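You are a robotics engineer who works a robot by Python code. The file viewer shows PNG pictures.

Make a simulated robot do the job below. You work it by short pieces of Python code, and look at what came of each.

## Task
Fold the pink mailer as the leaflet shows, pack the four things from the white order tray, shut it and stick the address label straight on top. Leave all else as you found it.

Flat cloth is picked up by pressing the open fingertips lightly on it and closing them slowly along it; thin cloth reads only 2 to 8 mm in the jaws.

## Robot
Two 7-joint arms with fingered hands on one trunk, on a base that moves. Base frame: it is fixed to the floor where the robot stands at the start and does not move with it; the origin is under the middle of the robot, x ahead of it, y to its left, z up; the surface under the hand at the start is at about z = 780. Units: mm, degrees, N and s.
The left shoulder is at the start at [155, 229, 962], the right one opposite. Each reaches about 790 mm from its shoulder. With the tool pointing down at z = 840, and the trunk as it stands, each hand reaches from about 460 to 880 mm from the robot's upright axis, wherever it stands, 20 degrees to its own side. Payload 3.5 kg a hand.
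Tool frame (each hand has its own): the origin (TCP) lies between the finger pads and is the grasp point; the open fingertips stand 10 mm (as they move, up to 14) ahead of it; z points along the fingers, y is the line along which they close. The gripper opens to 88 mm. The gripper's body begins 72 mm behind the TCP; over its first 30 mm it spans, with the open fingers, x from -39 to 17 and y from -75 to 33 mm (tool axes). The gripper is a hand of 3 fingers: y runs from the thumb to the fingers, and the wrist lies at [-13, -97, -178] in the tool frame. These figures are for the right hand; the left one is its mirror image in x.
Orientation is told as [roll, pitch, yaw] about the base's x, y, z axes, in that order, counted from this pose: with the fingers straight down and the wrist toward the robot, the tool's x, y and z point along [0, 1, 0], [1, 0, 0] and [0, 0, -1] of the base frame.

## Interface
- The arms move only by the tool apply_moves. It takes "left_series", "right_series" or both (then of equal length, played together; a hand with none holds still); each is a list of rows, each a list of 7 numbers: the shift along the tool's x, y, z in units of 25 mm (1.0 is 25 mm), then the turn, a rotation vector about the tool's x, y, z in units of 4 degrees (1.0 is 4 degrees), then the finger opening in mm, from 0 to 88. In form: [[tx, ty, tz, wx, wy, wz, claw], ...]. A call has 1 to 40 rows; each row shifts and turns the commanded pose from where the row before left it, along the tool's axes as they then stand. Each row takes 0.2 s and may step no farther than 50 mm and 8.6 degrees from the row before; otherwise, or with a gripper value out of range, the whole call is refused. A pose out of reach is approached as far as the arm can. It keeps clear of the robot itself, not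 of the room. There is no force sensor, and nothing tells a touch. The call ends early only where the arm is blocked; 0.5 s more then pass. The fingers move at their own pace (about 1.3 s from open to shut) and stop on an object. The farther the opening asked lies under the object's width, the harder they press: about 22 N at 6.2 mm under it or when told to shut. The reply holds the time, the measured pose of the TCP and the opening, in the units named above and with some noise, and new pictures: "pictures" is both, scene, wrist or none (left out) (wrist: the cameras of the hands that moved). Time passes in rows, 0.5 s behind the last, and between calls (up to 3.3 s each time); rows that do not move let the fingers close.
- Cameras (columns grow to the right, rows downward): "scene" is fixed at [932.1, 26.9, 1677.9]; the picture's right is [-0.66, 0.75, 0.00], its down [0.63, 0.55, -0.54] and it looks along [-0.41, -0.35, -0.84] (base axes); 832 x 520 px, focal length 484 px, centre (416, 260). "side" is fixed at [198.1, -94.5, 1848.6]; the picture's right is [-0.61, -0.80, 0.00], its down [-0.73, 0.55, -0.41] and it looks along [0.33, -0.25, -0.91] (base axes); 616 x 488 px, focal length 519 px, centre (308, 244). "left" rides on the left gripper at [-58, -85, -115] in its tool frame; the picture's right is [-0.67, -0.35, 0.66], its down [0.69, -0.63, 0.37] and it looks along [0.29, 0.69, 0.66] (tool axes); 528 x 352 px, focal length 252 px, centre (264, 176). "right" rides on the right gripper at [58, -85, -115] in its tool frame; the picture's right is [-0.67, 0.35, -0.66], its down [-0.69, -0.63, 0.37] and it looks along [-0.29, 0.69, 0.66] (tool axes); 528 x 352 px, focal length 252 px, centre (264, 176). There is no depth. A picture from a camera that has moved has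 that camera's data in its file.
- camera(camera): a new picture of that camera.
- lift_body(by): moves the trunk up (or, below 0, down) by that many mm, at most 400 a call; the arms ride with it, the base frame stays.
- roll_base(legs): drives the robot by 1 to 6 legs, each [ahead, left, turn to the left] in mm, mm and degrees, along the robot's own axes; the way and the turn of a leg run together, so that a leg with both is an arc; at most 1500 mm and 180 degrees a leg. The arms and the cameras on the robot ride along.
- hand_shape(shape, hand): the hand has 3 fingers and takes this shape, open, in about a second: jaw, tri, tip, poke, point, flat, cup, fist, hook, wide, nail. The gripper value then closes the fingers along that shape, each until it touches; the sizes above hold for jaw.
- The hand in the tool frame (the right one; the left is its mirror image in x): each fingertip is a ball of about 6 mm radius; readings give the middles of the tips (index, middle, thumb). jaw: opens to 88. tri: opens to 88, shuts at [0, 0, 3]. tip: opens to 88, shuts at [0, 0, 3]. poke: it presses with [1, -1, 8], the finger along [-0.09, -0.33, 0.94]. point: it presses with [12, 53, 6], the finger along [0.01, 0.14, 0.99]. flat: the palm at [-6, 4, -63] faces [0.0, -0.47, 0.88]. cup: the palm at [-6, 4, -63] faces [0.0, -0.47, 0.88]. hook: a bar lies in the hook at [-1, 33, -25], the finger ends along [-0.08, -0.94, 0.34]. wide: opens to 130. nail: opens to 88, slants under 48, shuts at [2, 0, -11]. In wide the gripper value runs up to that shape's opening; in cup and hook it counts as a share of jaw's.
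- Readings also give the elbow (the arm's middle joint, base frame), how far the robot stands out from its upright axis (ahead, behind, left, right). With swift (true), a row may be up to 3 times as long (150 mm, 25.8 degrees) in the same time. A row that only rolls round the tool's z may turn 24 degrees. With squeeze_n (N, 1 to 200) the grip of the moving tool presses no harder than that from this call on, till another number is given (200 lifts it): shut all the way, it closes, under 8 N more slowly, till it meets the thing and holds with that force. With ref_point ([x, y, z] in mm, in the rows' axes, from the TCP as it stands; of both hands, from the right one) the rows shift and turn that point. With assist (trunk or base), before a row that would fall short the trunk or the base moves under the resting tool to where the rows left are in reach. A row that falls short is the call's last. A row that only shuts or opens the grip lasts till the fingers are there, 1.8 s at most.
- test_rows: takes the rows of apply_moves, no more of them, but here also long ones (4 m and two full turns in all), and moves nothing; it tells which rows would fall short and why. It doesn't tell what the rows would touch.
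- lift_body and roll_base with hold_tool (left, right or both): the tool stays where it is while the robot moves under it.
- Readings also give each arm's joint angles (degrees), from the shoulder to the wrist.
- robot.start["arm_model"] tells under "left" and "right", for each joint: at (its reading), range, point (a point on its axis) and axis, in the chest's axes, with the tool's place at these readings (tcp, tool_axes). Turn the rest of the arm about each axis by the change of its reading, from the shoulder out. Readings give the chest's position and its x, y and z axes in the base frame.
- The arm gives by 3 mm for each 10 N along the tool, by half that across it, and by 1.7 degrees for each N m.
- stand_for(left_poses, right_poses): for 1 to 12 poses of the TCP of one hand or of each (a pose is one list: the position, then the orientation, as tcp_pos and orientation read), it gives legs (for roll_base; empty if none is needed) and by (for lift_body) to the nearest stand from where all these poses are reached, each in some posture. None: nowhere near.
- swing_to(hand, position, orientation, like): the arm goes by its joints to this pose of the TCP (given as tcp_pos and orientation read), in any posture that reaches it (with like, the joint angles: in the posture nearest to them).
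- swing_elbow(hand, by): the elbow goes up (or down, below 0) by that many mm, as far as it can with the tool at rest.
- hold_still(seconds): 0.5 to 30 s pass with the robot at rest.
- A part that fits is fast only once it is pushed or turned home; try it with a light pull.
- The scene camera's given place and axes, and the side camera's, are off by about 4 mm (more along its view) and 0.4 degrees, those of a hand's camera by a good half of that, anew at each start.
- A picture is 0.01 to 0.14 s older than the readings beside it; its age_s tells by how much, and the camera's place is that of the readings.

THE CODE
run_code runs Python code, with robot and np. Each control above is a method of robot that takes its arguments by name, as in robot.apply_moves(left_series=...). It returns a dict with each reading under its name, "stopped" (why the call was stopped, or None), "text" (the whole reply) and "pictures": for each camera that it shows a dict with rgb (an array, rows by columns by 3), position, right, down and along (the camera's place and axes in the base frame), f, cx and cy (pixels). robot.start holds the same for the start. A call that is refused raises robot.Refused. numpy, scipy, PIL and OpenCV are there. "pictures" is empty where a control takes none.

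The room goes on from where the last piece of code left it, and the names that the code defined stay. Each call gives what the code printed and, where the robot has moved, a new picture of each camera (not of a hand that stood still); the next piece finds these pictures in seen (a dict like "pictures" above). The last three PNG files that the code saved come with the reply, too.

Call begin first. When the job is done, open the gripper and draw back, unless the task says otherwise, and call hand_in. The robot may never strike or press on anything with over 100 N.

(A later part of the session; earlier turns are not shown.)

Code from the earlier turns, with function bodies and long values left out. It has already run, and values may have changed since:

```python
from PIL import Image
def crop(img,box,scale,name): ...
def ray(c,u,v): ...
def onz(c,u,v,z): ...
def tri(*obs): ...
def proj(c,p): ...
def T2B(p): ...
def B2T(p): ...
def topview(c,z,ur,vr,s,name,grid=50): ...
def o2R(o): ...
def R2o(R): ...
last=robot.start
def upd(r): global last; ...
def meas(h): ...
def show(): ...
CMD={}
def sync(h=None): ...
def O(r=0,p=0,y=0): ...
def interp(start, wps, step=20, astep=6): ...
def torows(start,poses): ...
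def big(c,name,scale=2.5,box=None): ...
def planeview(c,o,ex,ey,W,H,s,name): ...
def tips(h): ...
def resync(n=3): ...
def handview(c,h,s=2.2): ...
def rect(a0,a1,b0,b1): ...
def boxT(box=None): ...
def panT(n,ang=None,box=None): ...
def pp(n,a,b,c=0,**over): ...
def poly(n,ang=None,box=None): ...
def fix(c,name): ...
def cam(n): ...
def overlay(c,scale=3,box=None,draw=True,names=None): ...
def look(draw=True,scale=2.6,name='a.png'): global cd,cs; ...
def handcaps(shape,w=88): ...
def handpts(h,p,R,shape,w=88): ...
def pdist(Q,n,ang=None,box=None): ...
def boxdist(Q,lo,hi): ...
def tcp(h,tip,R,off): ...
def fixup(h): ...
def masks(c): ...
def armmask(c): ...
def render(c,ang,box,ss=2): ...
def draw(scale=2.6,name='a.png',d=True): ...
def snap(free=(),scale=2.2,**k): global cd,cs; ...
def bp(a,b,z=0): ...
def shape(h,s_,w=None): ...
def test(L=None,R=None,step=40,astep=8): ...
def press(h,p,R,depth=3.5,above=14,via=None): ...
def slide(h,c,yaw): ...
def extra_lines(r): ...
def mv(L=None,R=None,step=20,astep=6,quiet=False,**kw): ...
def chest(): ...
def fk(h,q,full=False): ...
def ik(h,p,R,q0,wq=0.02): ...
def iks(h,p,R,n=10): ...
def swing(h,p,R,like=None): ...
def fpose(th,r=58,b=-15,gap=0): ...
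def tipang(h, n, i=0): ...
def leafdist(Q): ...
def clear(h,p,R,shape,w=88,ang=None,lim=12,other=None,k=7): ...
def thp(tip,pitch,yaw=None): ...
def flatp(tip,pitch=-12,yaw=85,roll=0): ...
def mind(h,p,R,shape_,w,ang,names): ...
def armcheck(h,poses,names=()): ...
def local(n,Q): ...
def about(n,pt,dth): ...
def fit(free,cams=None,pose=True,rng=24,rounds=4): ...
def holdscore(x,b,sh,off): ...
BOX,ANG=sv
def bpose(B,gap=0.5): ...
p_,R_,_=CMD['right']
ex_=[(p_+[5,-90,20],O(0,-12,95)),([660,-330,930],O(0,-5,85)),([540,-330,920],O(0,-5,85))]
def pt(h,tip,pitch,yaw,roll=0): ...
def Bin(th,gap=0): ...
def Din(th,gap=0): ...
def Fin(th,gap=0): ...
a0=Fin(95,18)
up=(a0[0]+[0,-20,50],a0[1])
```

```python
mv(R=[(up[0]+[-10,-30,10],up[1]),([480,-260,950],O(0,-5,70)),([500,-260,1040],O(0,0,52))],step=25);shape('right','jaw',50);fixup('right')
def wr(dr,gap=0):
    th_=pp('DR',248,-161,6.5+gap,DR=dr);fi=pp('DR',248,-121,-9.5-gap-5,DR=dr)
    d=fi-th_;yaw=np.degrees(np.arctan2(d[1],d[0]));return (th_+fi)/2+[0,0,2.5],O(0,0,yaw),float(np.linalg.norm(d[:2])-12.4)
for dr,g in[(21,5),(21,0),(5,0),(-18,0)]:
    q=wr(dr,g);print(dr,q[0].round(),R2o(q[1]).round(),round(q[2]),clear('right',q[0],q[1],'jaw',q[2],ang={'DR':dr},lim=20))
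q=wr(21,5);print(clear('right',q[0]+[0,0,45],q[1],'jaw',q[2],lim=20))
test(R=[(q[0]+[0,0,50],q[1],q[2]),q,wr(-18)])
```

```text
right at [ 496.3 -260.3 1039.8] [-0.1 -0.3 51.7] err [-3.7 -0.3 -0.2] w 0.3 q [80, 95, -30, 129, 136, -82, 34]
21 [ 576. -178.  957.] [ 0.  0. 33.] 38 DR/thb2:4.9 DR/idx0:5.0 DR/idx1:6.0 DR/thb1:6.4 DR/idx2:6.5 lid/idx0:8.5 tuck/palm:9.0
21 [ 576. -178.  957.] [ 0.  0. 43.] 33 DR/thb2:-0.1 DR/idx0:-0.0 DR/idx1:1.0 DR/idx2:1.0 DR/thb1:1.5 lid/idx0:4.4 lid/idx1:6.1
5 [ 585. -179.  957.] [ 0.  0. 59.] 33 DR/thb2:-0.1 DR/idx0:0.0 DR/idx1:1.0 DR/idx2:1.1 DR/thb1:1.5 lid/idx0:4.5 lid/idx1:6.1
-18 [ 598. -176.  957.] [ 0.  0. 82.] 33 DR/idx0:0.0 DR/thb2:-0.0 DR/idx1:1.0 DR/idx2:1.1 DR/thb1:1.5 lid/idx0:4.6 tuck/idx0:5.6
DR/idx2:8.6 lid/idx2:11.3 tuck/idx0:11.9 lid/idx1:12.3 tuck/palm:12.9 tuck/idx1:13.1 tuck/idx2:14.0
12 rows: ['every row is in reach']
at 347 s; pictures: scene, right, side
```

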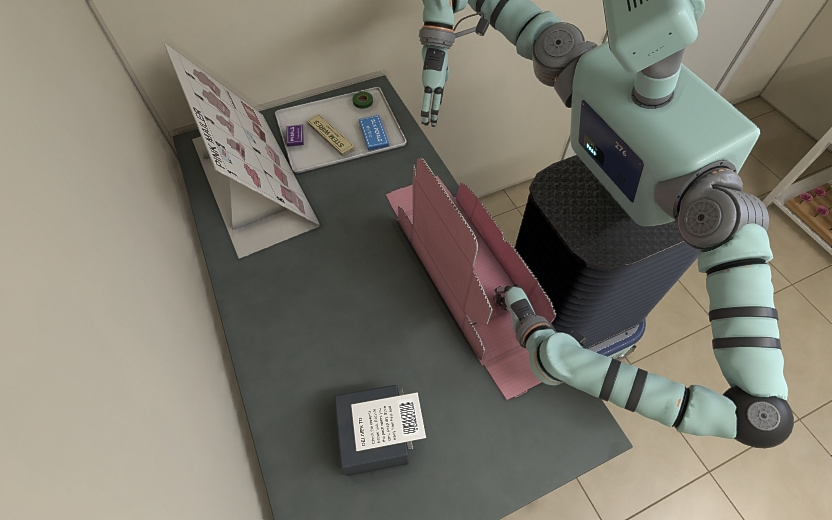

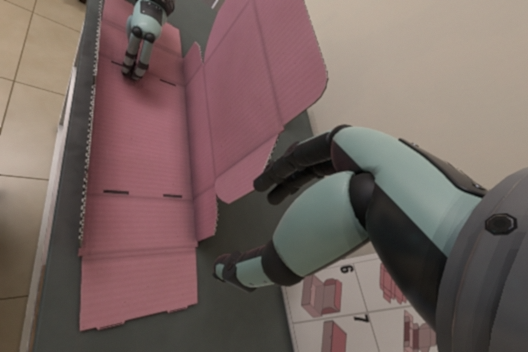

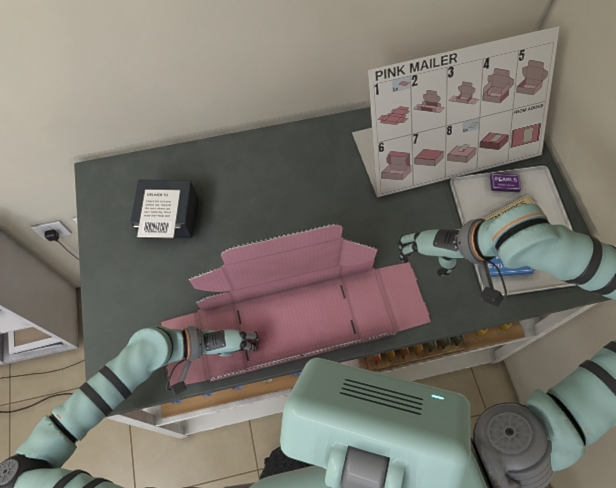

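```python
cs=cam('scene');cd=cam('side');cr=cam('right');fit(['B','lid','DR','tuck'],cams=[cs,cd,cr],pose=False,rng=4)
d0=ANG['DR'];q=wr(d0,7)
mv(R=[(q[0]+[0,-30,75],q[1],q[2]),(q[0]+[0,-3,50],q[1])],step=25,quiet=True);fixup('right')
mv(R=[q],step=10)
B_,l_=ANG['B'],ANG['lid'];seq=[wr(d0,0)]
for t in np.linspace(0.15,1,7):
    ANG['B']=B_-5*t;ANG['lid']=l_-4*t;seq.append(wr(d0+(-22-d0)*t,0))
ANG['B'],ANG['lid']=B_,l_
mv(R=seq,step=8);upd(robot.hold_still(seconds=1.5))
ANG['B']=B_-2;ANG['lid']=l_-2;q=wr(-2,9)
mv(R=[q],step=8);mv(R=[(q[0]+[0,-5,55],q[1]),(q[0]+[-60,-80,75],O(0,0,52))],step=20)
ANG['DR']=0;cs=cam('scene');cd=cam('side');cr=cam('right');fit(['B','lid','DR','tuck'],cams=[cs,cd,cr],pose=False,rng=6);draw(2.2);overlay(cr,2).save('b.png')
```

```text
fit 8515 {'B': 90.5, 'lid': 1.3, 'DR': 23.7, 'tuck': 3.7}
right at [ 578.7 -176.4  955.6] [ 0.1 -0.1 26.8] err [ 1.5  1.2 -1. ] w 39.4 q [90, 69, -53, 126, 99, -91, 80]
right at [ 624.7 -174.8  953.6] [ 0.2 -0.2 85.4] err [ 0.2 -0.1 -0.5] w 29.1 q [83, 57, -42, 94, 133, -94, -3]
right at [ 600.7 -175.8  954.7] [-0.1  0.  49.1] err [-0.6  2.9 -2.1] w 43.3 q [85, 67, -48, 115, 108, -82, 42]
right at [ 541.9 -257.4 1032.2] [-0.2 -0.2 51.8] err [0.6 1.2 0.4] w 43.3 q [84, 88, -37, 121, 131, -84, 32]
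fit 8248 {'B': 87.5, 'lid': -1.5, 'DR': -6.0, 'tuck': 5.7}
at 363 s; pictures: scene, right, side, a.png, b.png
```

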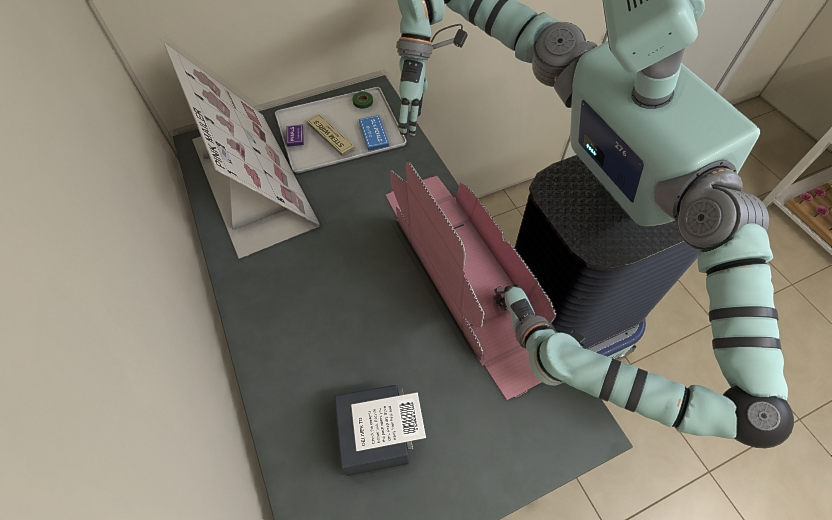

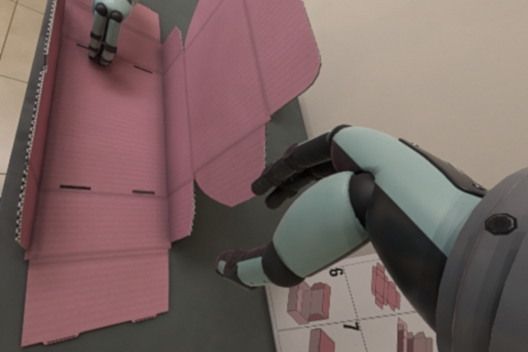

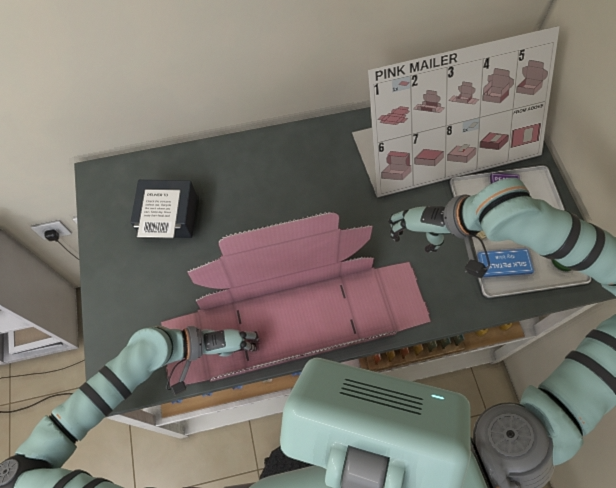

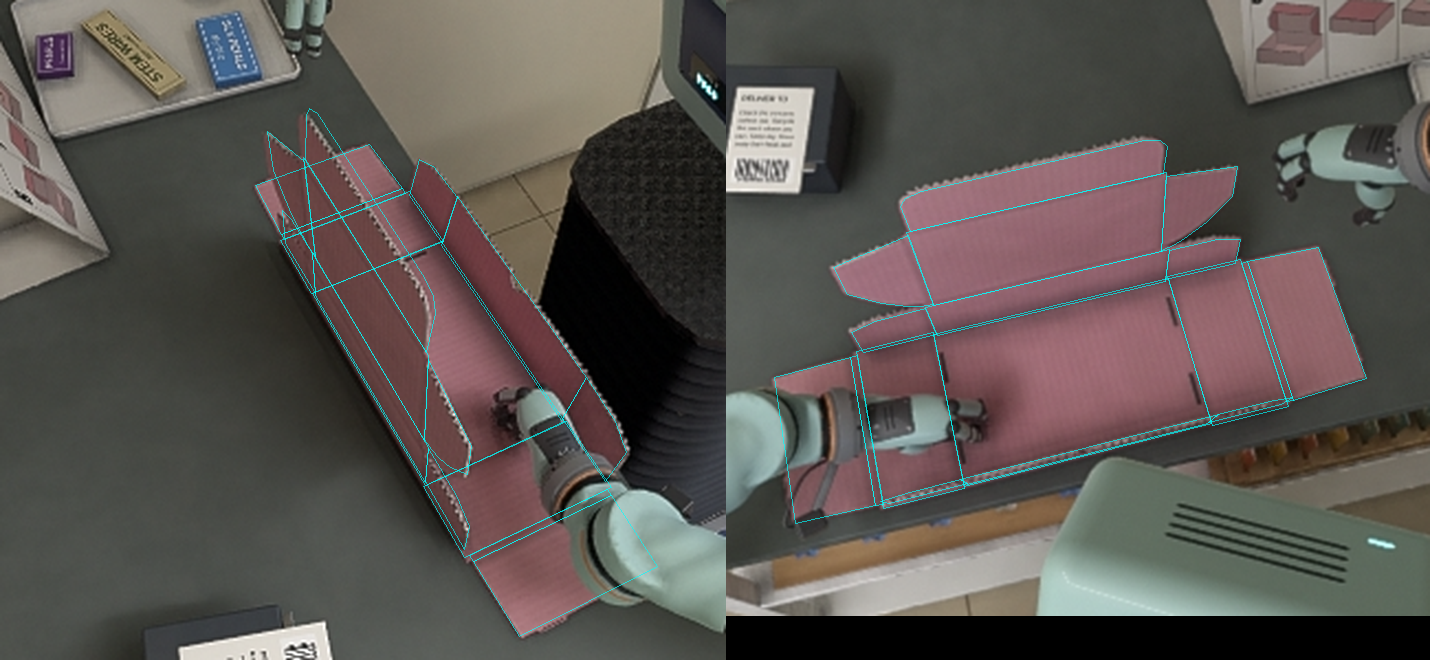

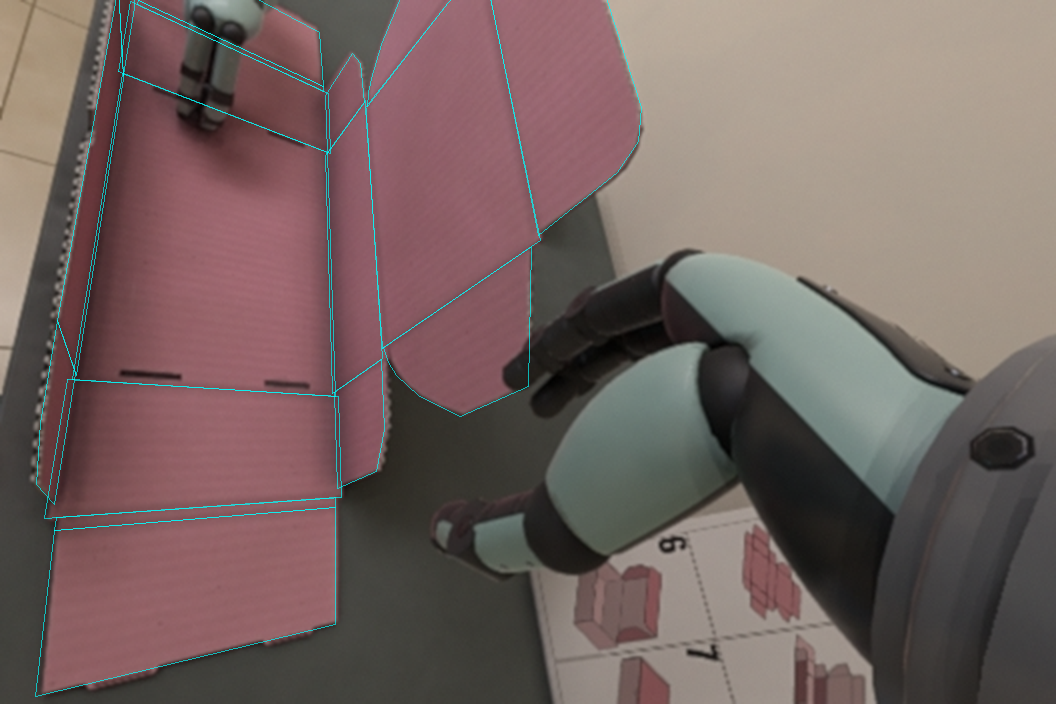

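```python
mv(R=[([500,-300,930],O(0,-10,75))],step=25,quiet=True);shape('right','point',0);fixup('right')
def ear(n,th,gap=0,r=56,z=30):
    h='right' if n[-1]=='R' else 'left';s_=-1 if h=='right' else 1;fr=n[0]=='F'
    tip=pp(n,(-75-z) if fr else (75+z),s_*(115.5+r),-9-gap,**{n:th})
    yaw=np.interp(th,[0,60,125],[70,85,100] if fr else [104,98,80])
    return pt(h,tip,-12,-s_*yaw)
def Fout(th,gap=0): return pt('right',pp('F',-75-60,-100,-9-gap,F=th),-12,55)
ot=('left',*meas('left'),'jaw',0)
for th in(82,104): print('F',th,clear('right',*Fout(th),'point',ang={'F':th},lim=15,other=ot))
for n in('FeR','BeR'):
    for th in(0,30,60,90,120):
        a_={n:th,'F':87};a_.update({'FeR':90} if n=='BeR' else {});print(n,th,clear('right',*ear(n,th),'point',ang=a_,lim=15,other=ot))
a0=Fout(82,14);s1=[(a0[0]+[-10,-20,70],a0[1]),a0,Fout(104),a0,ear('FeR',0,12),ear('FeR',60),ear('FeR',120)]
armcheck('right',s1);test(R=s1)
```

```text
F 82 F/idx2:0.0 F/idx1:0.3 FeR/mid0:2.8 FeR/mid1:3.8 FeR/idx1:5.8 FeR/idx2:7.6 F/idx0:12.3
F 104 F/idx2:0.0 F/idx1:4.6 FeR/mid0:7.9 FeR/mid1:8.9 FeR/idx1:9.6 FeR/idx2:10.1
FeR 0 FeR/idx2:2.6 FeR/idx1:2.8 FeR/idx0:3.8
FeR 30 FeR/idx2:2.3 FeR/idx1:4.2 FeR/idx0:9.3
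FeR 60 FeR/idx2:1.4 FeR/idx1:4.5 FeR/idx0:12.8
FeR 90 FeR/idx2:0.0 FeR/idx1:3.9 FeR/idx0:14.1
FeR 120 FeR/idx2:-1.4 FeR/idx1:2.6 FeR/idx0:12.9
BeR 0 BeR/idx2:0.0 BeR/idx1:0.3 BeR/idx0:2.3 BeR/thb2:9.9
BeR 30 BeR/idx2:0.0 BeR/idx1:2.1 BeR/idx0:8.5
BeR 60 BeR/idx2:0.0 BeR/idx1:3.5 BeR/idx0:12.8
BeR 90 BeR/idx2:0.0 BeR/idx1:4.0 BeR/idx0:14.2
BeR 120 BeR/idx2:0.0 BeR/idx1:3.8 BeR/idx0:13.3
right keep worst (15, 'tray', 6) elbow z [-975, -797, -784, -796, 802, 816, 823]
right mid worst (41, 'tray', 6) elbow z [-989, -797, -785, -796, 878, 903, 906]
16 rows: ['right hand would fall short: row 3, 4, 11, 12, 13, 14, 15, 16 (row 3: joint 4 at its end (1 is at the shoulder); short by 36.0 mm and 4.0 degrees; another posture of the arm reaches the last pose; with assist the robot looks for a place from which the rows are in reach)']
at 370 s; pictures: scene, right, side
```

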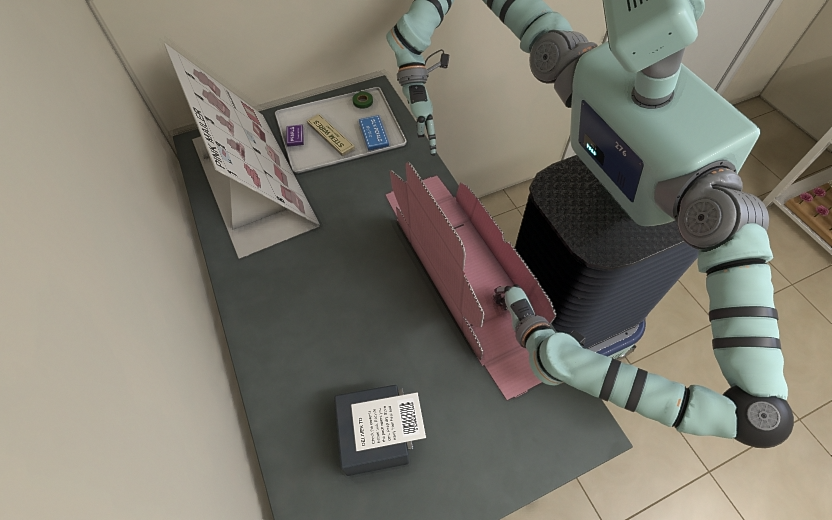

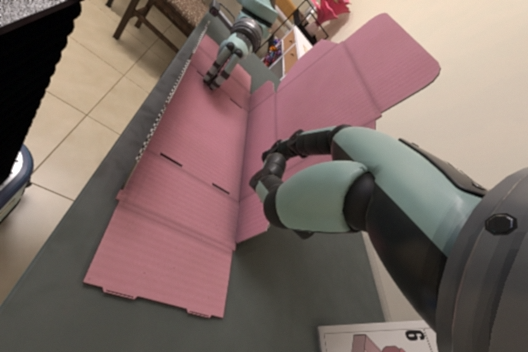

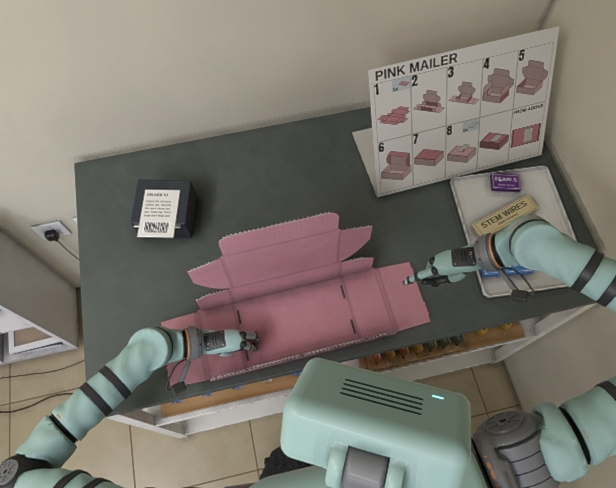

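```python
a0=ear('BeR',0,14);pre=[([600,-330,880],O(0,-12,95)),(a0[0]+[0,-40,15],a0[1]),a0]
for q in pre: print(clear('right',*q,'point',lim=25))
s1=pre+[ear('BeR',t) for t in(30,60,90,120)]
armcheck('right',s1,names=['DR','lid'])
if test(R=s1):
    mv(R=pre,step=20);fixup('right')
    mv(R=[ear('BeR',t) for t in np.arange(0,121,8)],step=10);print(B2T(last['right_elbow']).round())
    ANG['BeR']=118;cs=cam('scene');cd=cam('side');draw(2.2,'b.png')
    mv(R=[ear('BeR',t,g) for t,g in[(110,1),(100,2),(90,3),(78,5),(65,8)]],step=10)
    ANG['BeR']=86;cs=cam('scene');cd=cam('side');draw(2.6)
```

```text
BeR/idx2:24.2
BeR/idx2:14.0 BeR/idx1:14.3 BeR/idx0:16.2 BeR/thb2:19.9 table/idx2:24.0
right keep worst (67, 'tray', 6) elbow z [1014, 975, 963, 960, 959, 957, 953]
right mid worst (37, 'tray', 3) elbow z [994, 947, 926, 915, 912, 911, 914]
15 rows: ['every row is in reach']
right at [ 644.2 -254.   795.2] [  0.2 -12.2 106. ] err [ 2.5  3.2 -2.9] w 0.2 q [66, 51, -41, 69, 148, -104, -50]
right at [ 543.6 -185.9  801.6] [ -0.2 -12.4  83.1] err [-1.6  2.2  0.2] w 80.4 q [50, 64, -39, 115, 115, -62, -21]
[ 347. -532.  942.]
right at [ 567.7 -243.1  803.1] [ -0.1 -12.   98. ] err [-1.4  0.6  2.1] w 0.0 q [53, 64, -37, 99, 139, -82, -42]
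at 382 s; pictures: scene, right, side, b.png, a.png
```

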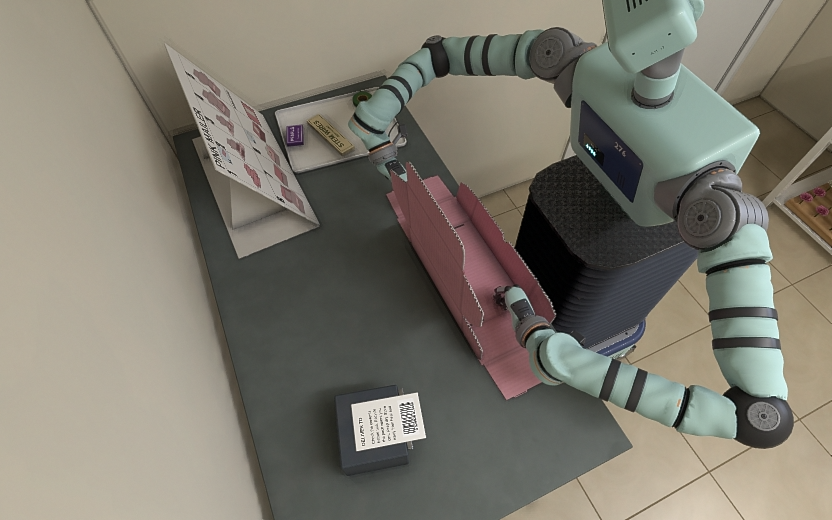

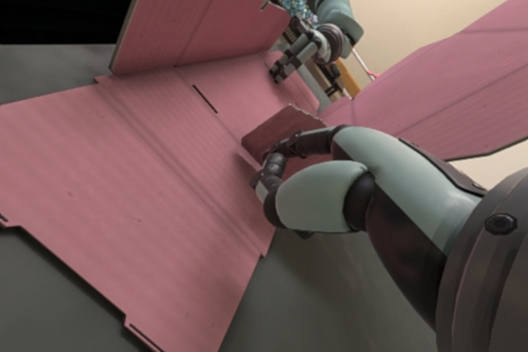

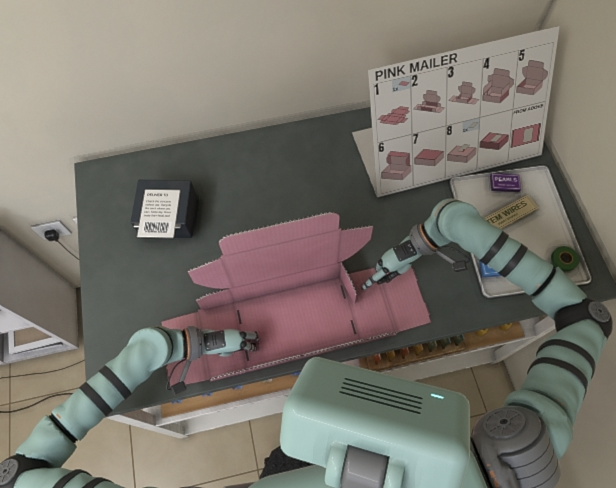

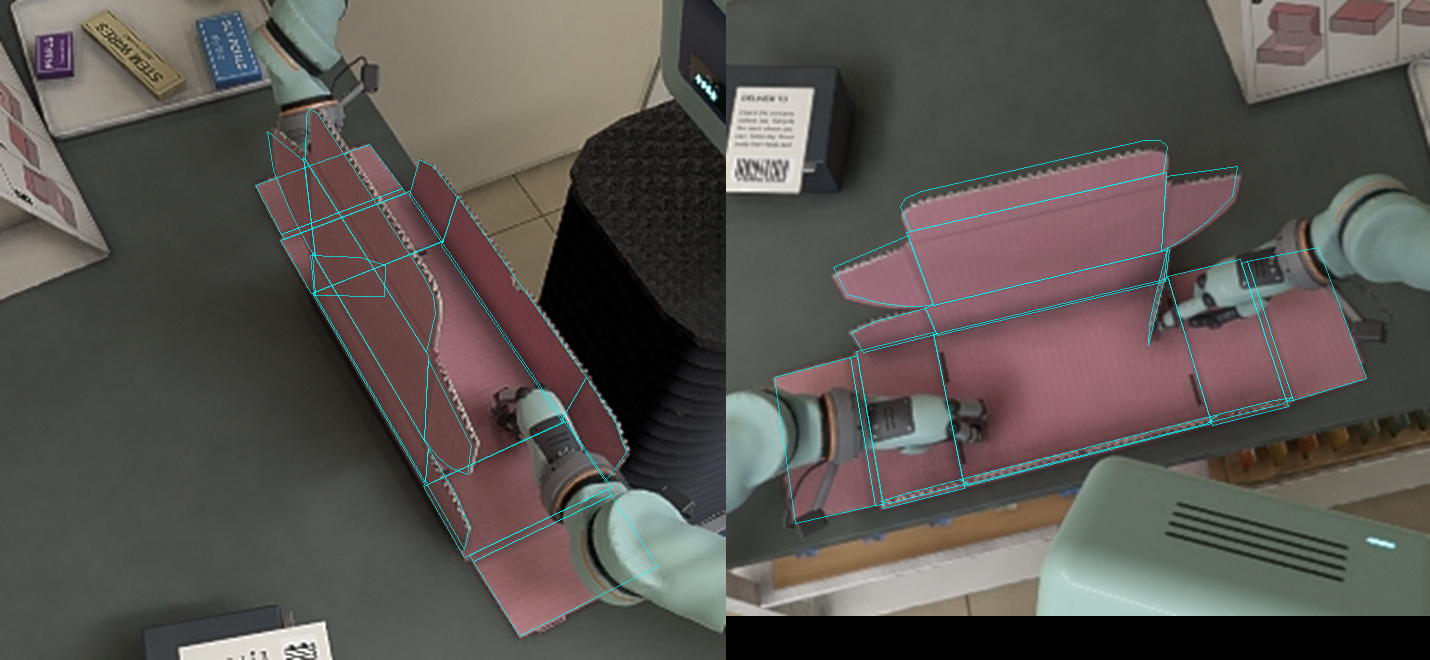

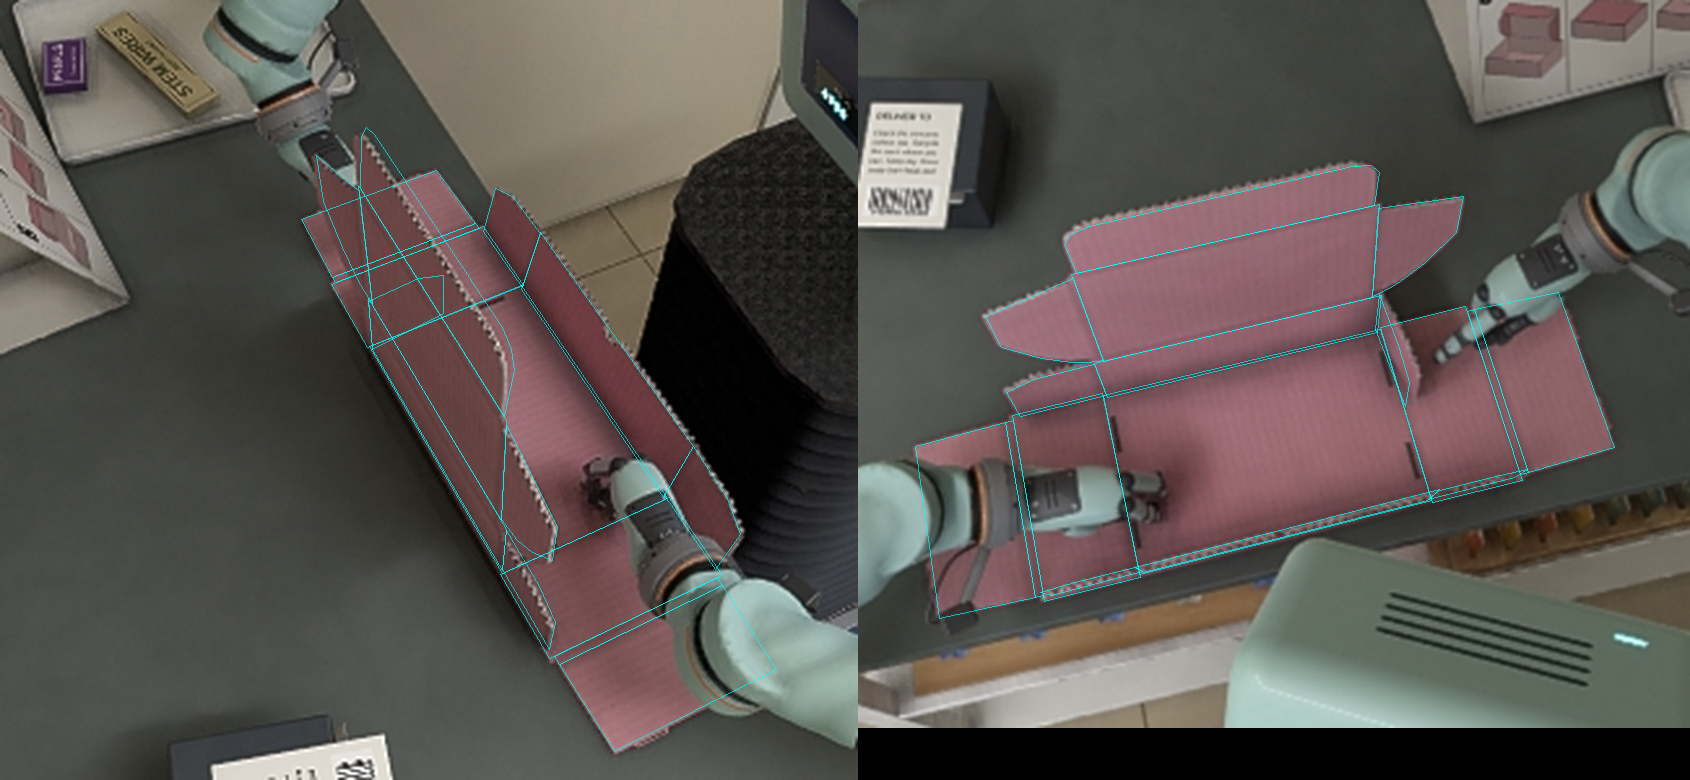

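```python
def zoom(c,pts,scale=6,m=35,d=True,names=None):
    px=proj(c,T2B(pts));H,W=c['rgb'].shape[:2]
    box=(int(max(0,px[:,0].min()-m)),int(max(0,px[:,1].min()-m)),int(min(W,px[:,0].max()+m)),int(min(H,px[:,1].max()+m)))
    return overlay(c,scale,box,d,names),box
def hcat(ims,name):
    im=Image.new('RGB',(sum(i.width for i in ims),max(i.height for i in ims)));x=0
    for i in ims: im.paste(i,(x,0));x+=i.width
    im.save(name)
mv(R=[ear('BeR',t) for t in np.arange(76,125,8)],step=10);upd(robot.hold_still(seconds=0.7))
mv(R=[ear('BeR',t,g) for t,g in[(110,1),(100,2),(90,3),(78,5),(65,8)]],step=10)
ANG['BeR']=90;cd=cam('side');cr=cam('right')
hcat([zoom(cd,poly('BeR'),6,20)[0],zoom(cr,poly('BeR'),3,40)[0]],'a.png')
```

```text
right at [ 543.2 -183.   803.2] [ -0.3 -12.2  81.7] err [-2.5  1.6  1.9] w 80.5 q [50, 64, -39, 116, 113, -61, -19]
right at [ 568.1 -241.6  803.9] [ -0.2 -11.8  98.3] err [-1.   2.1  2.9] w 80.5 q [53, 63, -37, 99, 139, -83, -42]
at 388 s; pictures: scene, right, side, a.png
```

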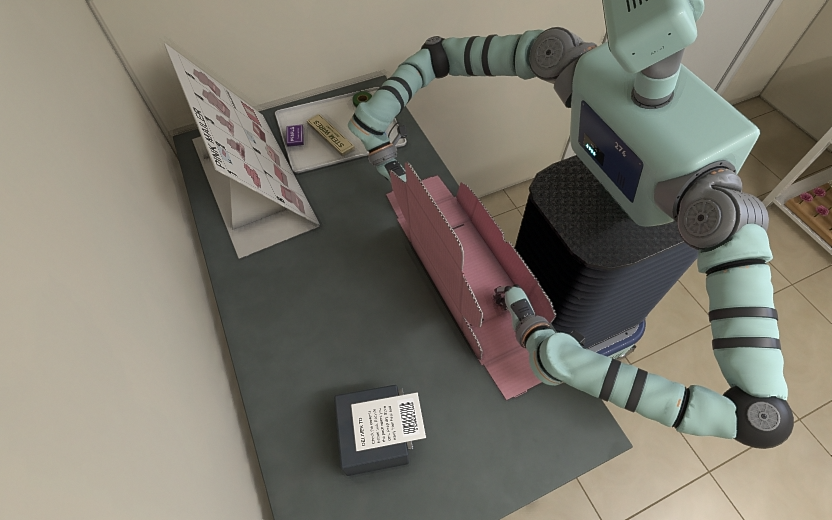

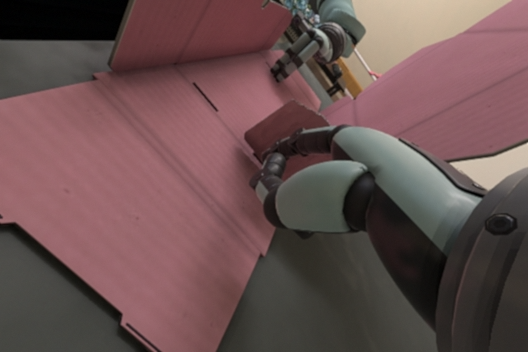

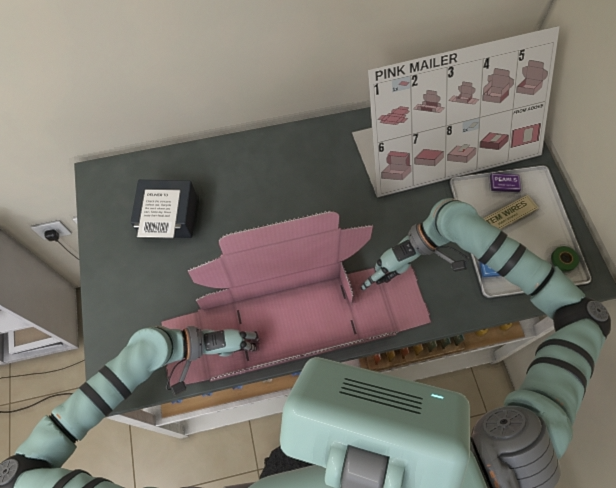

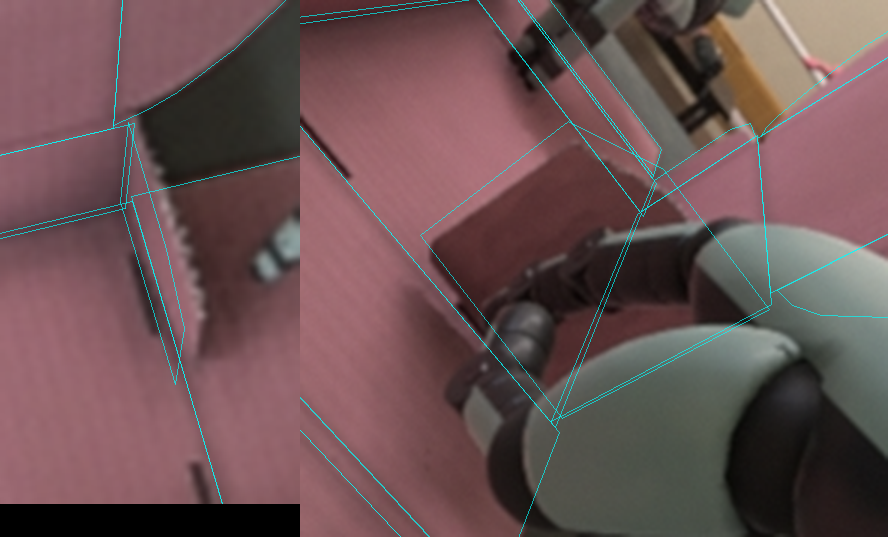

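```python
mv(R=[ear('BeR',t) for t in np.arange(80,129,8)],step=10,quiet=True);upd(robot.hold_still(seconds=1.0))
mv(R=[ear('BeR',t,g) for t,g in[(112,1),(100,2),(90,3),(78,5),(65,8)]],step=10,quiet=True)
ANG['BeR']=90;cd=cam('side');cr=cam('right')
hcat([zoom(cd,poly('BeR'),6,20)[0],zoom(cr,poly('BeR'),3,40)[0]],'b.png')
mv(R=[([520,-300,880],O(0,-12,80))],L=[(CMD['left'][0]+[0,0,20],),(CMD['left'][0]+[10,0,70],O(0,-15,-85))],step=20)
upd(robot.roll_base(legs=[[-120,0,0]],hold_tool='both'));sync();show()
a0=Fout(82,14);s1=[(a0[0]+[-10,-20,70],a0[1]),a0,Fout(104),a0,ear('FeR',0,12),ear('FeR',60),ear('FeR',120)]
armcheck('right',s1);test(R=s1)
RL=O(0,-5,-80);pL=bp(0,30,9.5);print(clear('left',pL,RL,'jaw',50,lim=25));test(L=[(pL+[0,0,30],RL),(pL,RL)])
```

```text
left at [492.3  59.4 858.6] [  0.3 -14.8 -85.3] err [0.3 3.2 0.6] w 0.1 q [68, 82, -59, 129, 125, -41, -28]
right at [ 518.2 -301.   878.6] [  0.  -11.9  79.8] err [-1.8 -1.  -1.4] w 0.1 q [36, 89, -21, 119, 143, -63, -36]
left [491.5  59.7 859.1] [  0.3 -14.8 -85.3] w 0.1 jaw elb [ 277.  394. 1021.] q [ 74.  67. -58. 100. 137. -58. -37.]
right [ 519.2 -298.2  879.1] [  0.1 -11.8  79.9] w 0.1 point elb [ 244. -539.  996.] q [ 60.  70. -34.  90. 141. -82. -33.]
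t 398.8 base [-58.9, -39.5, -24.6] [-37. -60.   0.] trunk [-139.0, 316.0] out [602.0, 265.0, 521.0, 551.0]
right keep worst (58, 'tray', 5) elbow z [972, 912, 912, 911, 895, 897, 905]
right mid worst (66, 'tray', 5) elbow z [1018, 969, 975, 984, 950, 923, 918]
17 rows: ['every row is in reach']
base/thb2:-1.2 table/thb2:1.3 base/mid2:3.2 base/idx2:3.7 table/mid2:5.7 table/idx2:6.2 base/thb1:11.7
4 rows: ['every row is in reach']
at 399 s; pictures: scene, right, left, side, b.png
```

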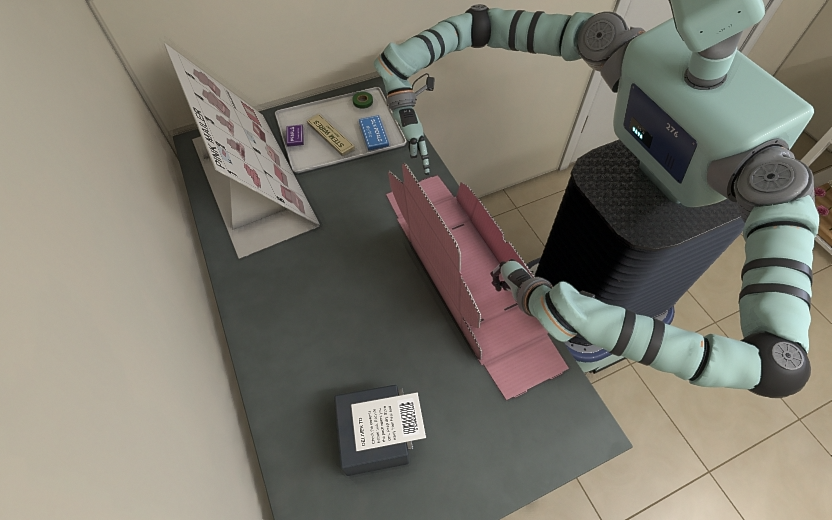

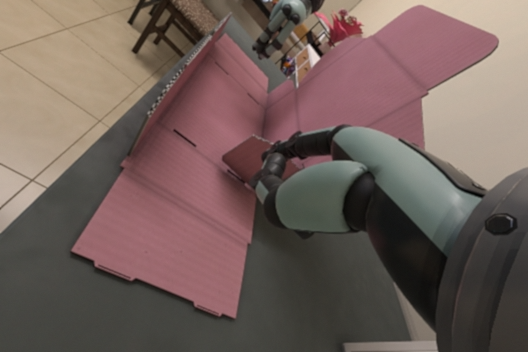

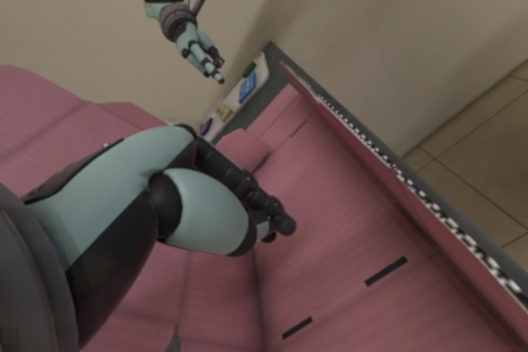

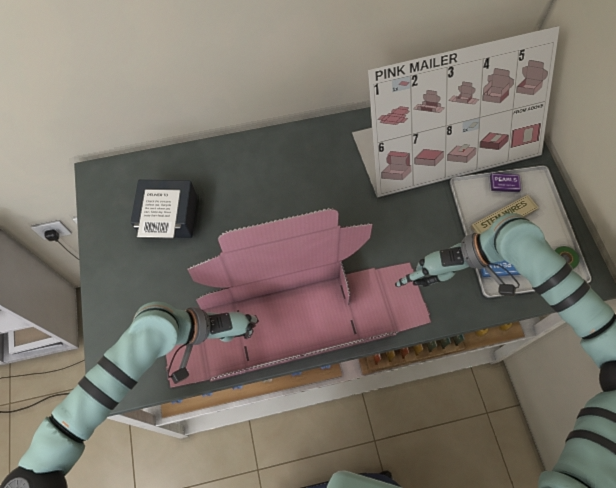

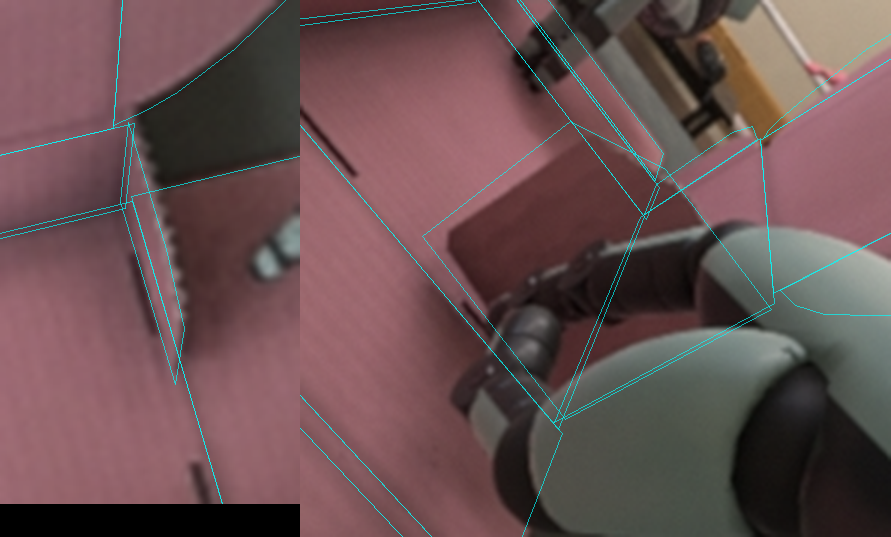

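```python
ANG['BeR']=92
RL=O(0,-3,-80);pL=bp(0,30,10)
press('left',pL,RL,depth=5,via=[(pL+[0,0,50],RL,50)])
cs=cam('scene');cd=cam('side');cr=cam('right');fit(['B','lid','F'],cams=[cs,cd,cr],rng=4)
a0=Fout(ANG['F'],14)
mv(R=[(a0[0]+[-10,-20,70],a0[1]),a0]);fixup('right')
mv(R=[Fout(t) for t in(84,90,96,102,106)],step=8);upd(robot.hold_still(seconds=0.5))
mv(R=[Fout(98,2),Fout(88,4),a0],step=10)
ANG['F']=88;snap(['F'],pose=False,rng=6)
```

```text
left at [513.7 -11.3 794.1] [  0.2  -2.4 -79.8] err [ 1.8 -1.1  6.1] w 49.3 q [85, 52, -73, 92, 115, -53, -16]
 tips z [791.8 791.5 790. ] [[-5.0, 31.3, 3.6], [9.5, 30.8, 3.9], [0.6, -31.7, 2.8]]
fit 8110 {'u': 514.1, 'v': -41.5, 'yaw': 1.6, 'B': 89.7, 'lid': -6.8, 'F': 81.0}
right at [ 393.  -196.6  825.3] [ -0.1 -12.1  56.7] err [ 0.9 -0.6  0.3] w 0.1 q [46, 76, -40, 136, 76, -50, 29]
right at [ 431.2 -194.4  828.4] [ -0.1 -12.1  56.9] err [-0.9  0.4 -0.4] w 80.4 q [51, 73, -42, 129, 82, -50, 23]
right at [ 389.6 -196.3  824.7] [ -0.1 -12.1  56.6] err [-2.6 -0.3 -0.3] w 80.4 q [46, 76, -40, 137, 75, -50, 30]
fit 5274 {'F': 92.0}
at 409 s; pictures: scene, right, left, side, a.png
```

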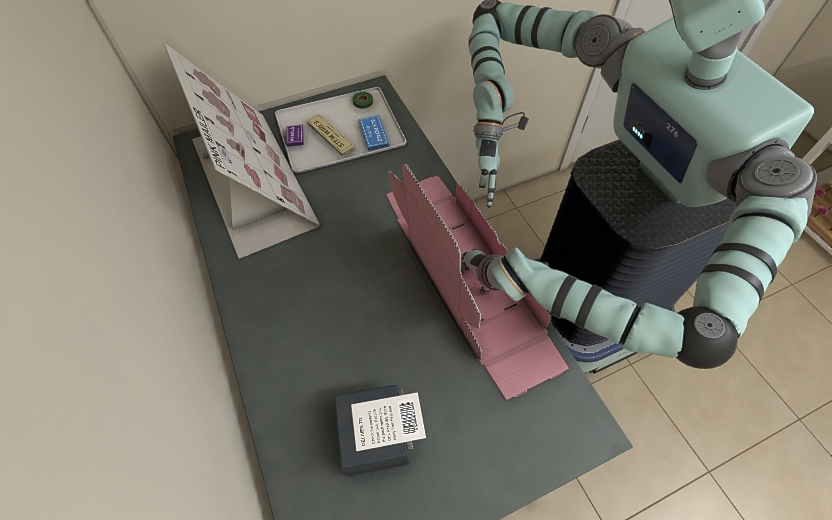

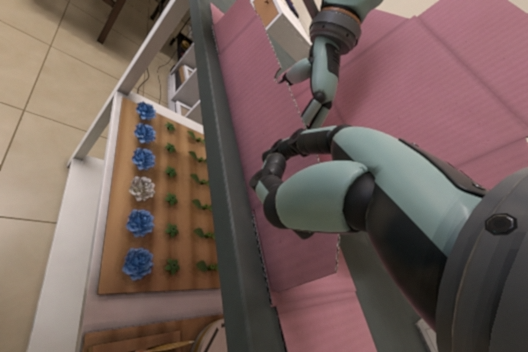

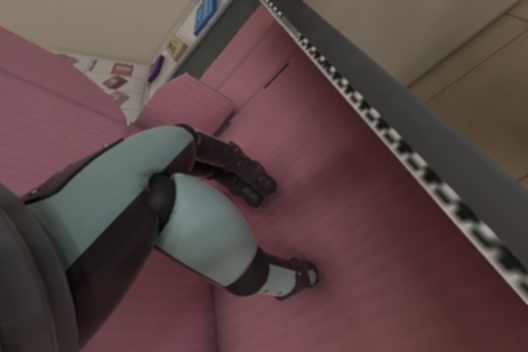

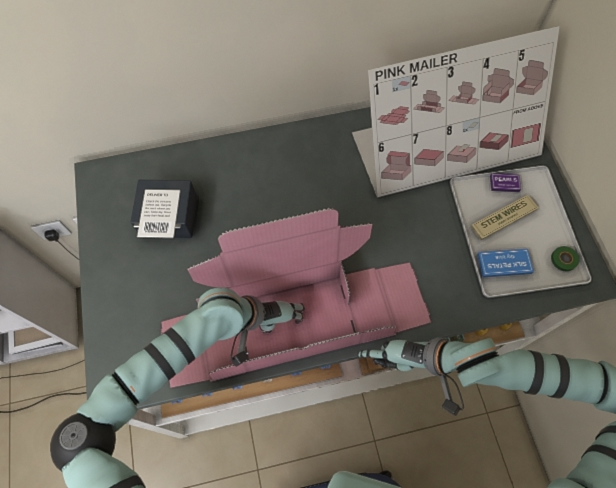

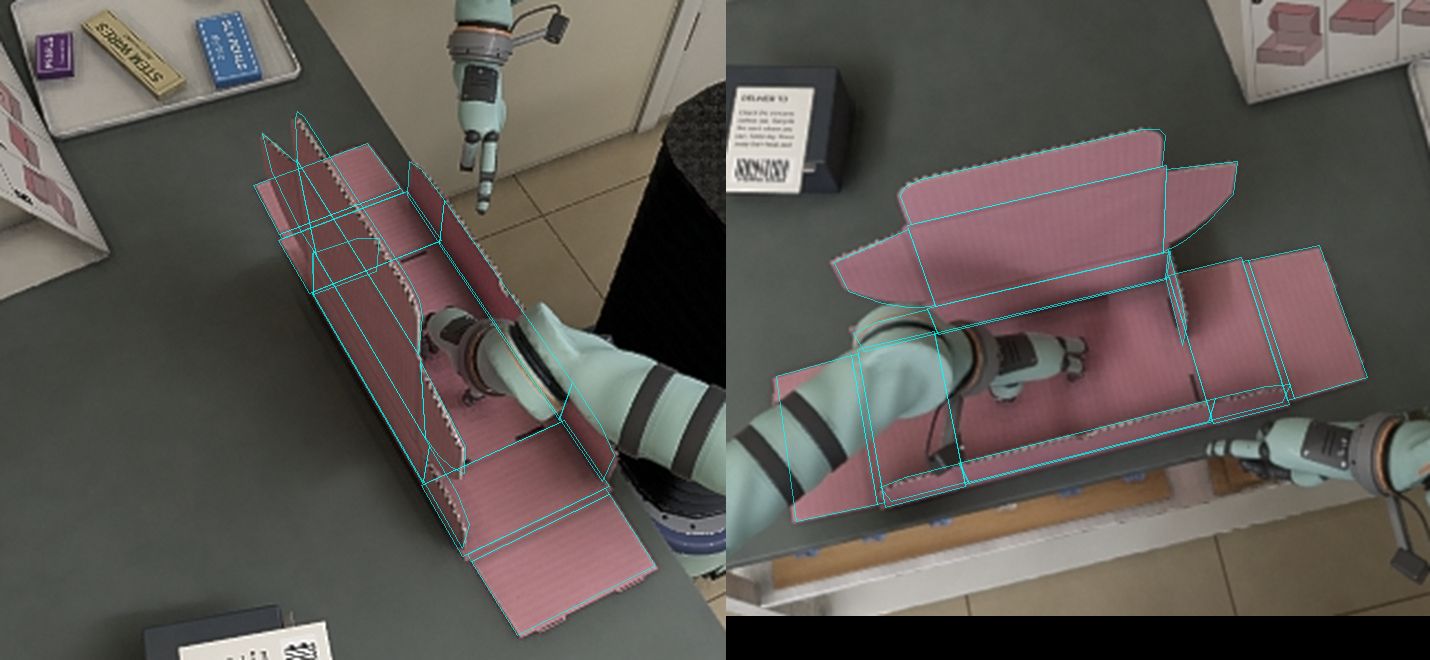

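```python
ANG['F']=91
a0=ear('FeR',0,14)
mv(R=[(a0[0]+[-5,0,10],a0[1]),a0]);fixup('right')
mv(R=[ear('FeR',t) for t in np.arange(0,129,8)],step=10);upd(robot.hold_still(seconds=1.5))
mv(R=[ear('FeR',t,g) for t,g in[(112,1),(100,2),(90,3),(78,5),(65,8)]],step=10,quiet=True)
ANG['FeR']=90;cs=cam('scene');cd=cam('side');cr=cam('right');cl=cam('left');fit(['F'],pose=False,rng=4)
Q=np.vstack([poly('FeR'),poly('BeR')])
hcat([zoom(cd,Q,6,15)[0],zoom(cl,Q,4,20)[0]],'a.png')
```

```text
right at [ 415.8 -269.4  797.1] [  0.5 -12.2  71.8] err [-2.   1.  -2.4] w 80.4 q [41, 82, -38, 119, 121, -46, -32]
right at [ 516.2 -180.9  799.4] [-1.000e-01 -1.180e+01  1.014e+02] err [ 2.6 -1.7  1.2] w 0.1 q [68, 50, -47, 79, 139, -86, -45]
fit 5153 {'F': 89.2}
at 418 s; pictures: scene, right, side, a.png
```

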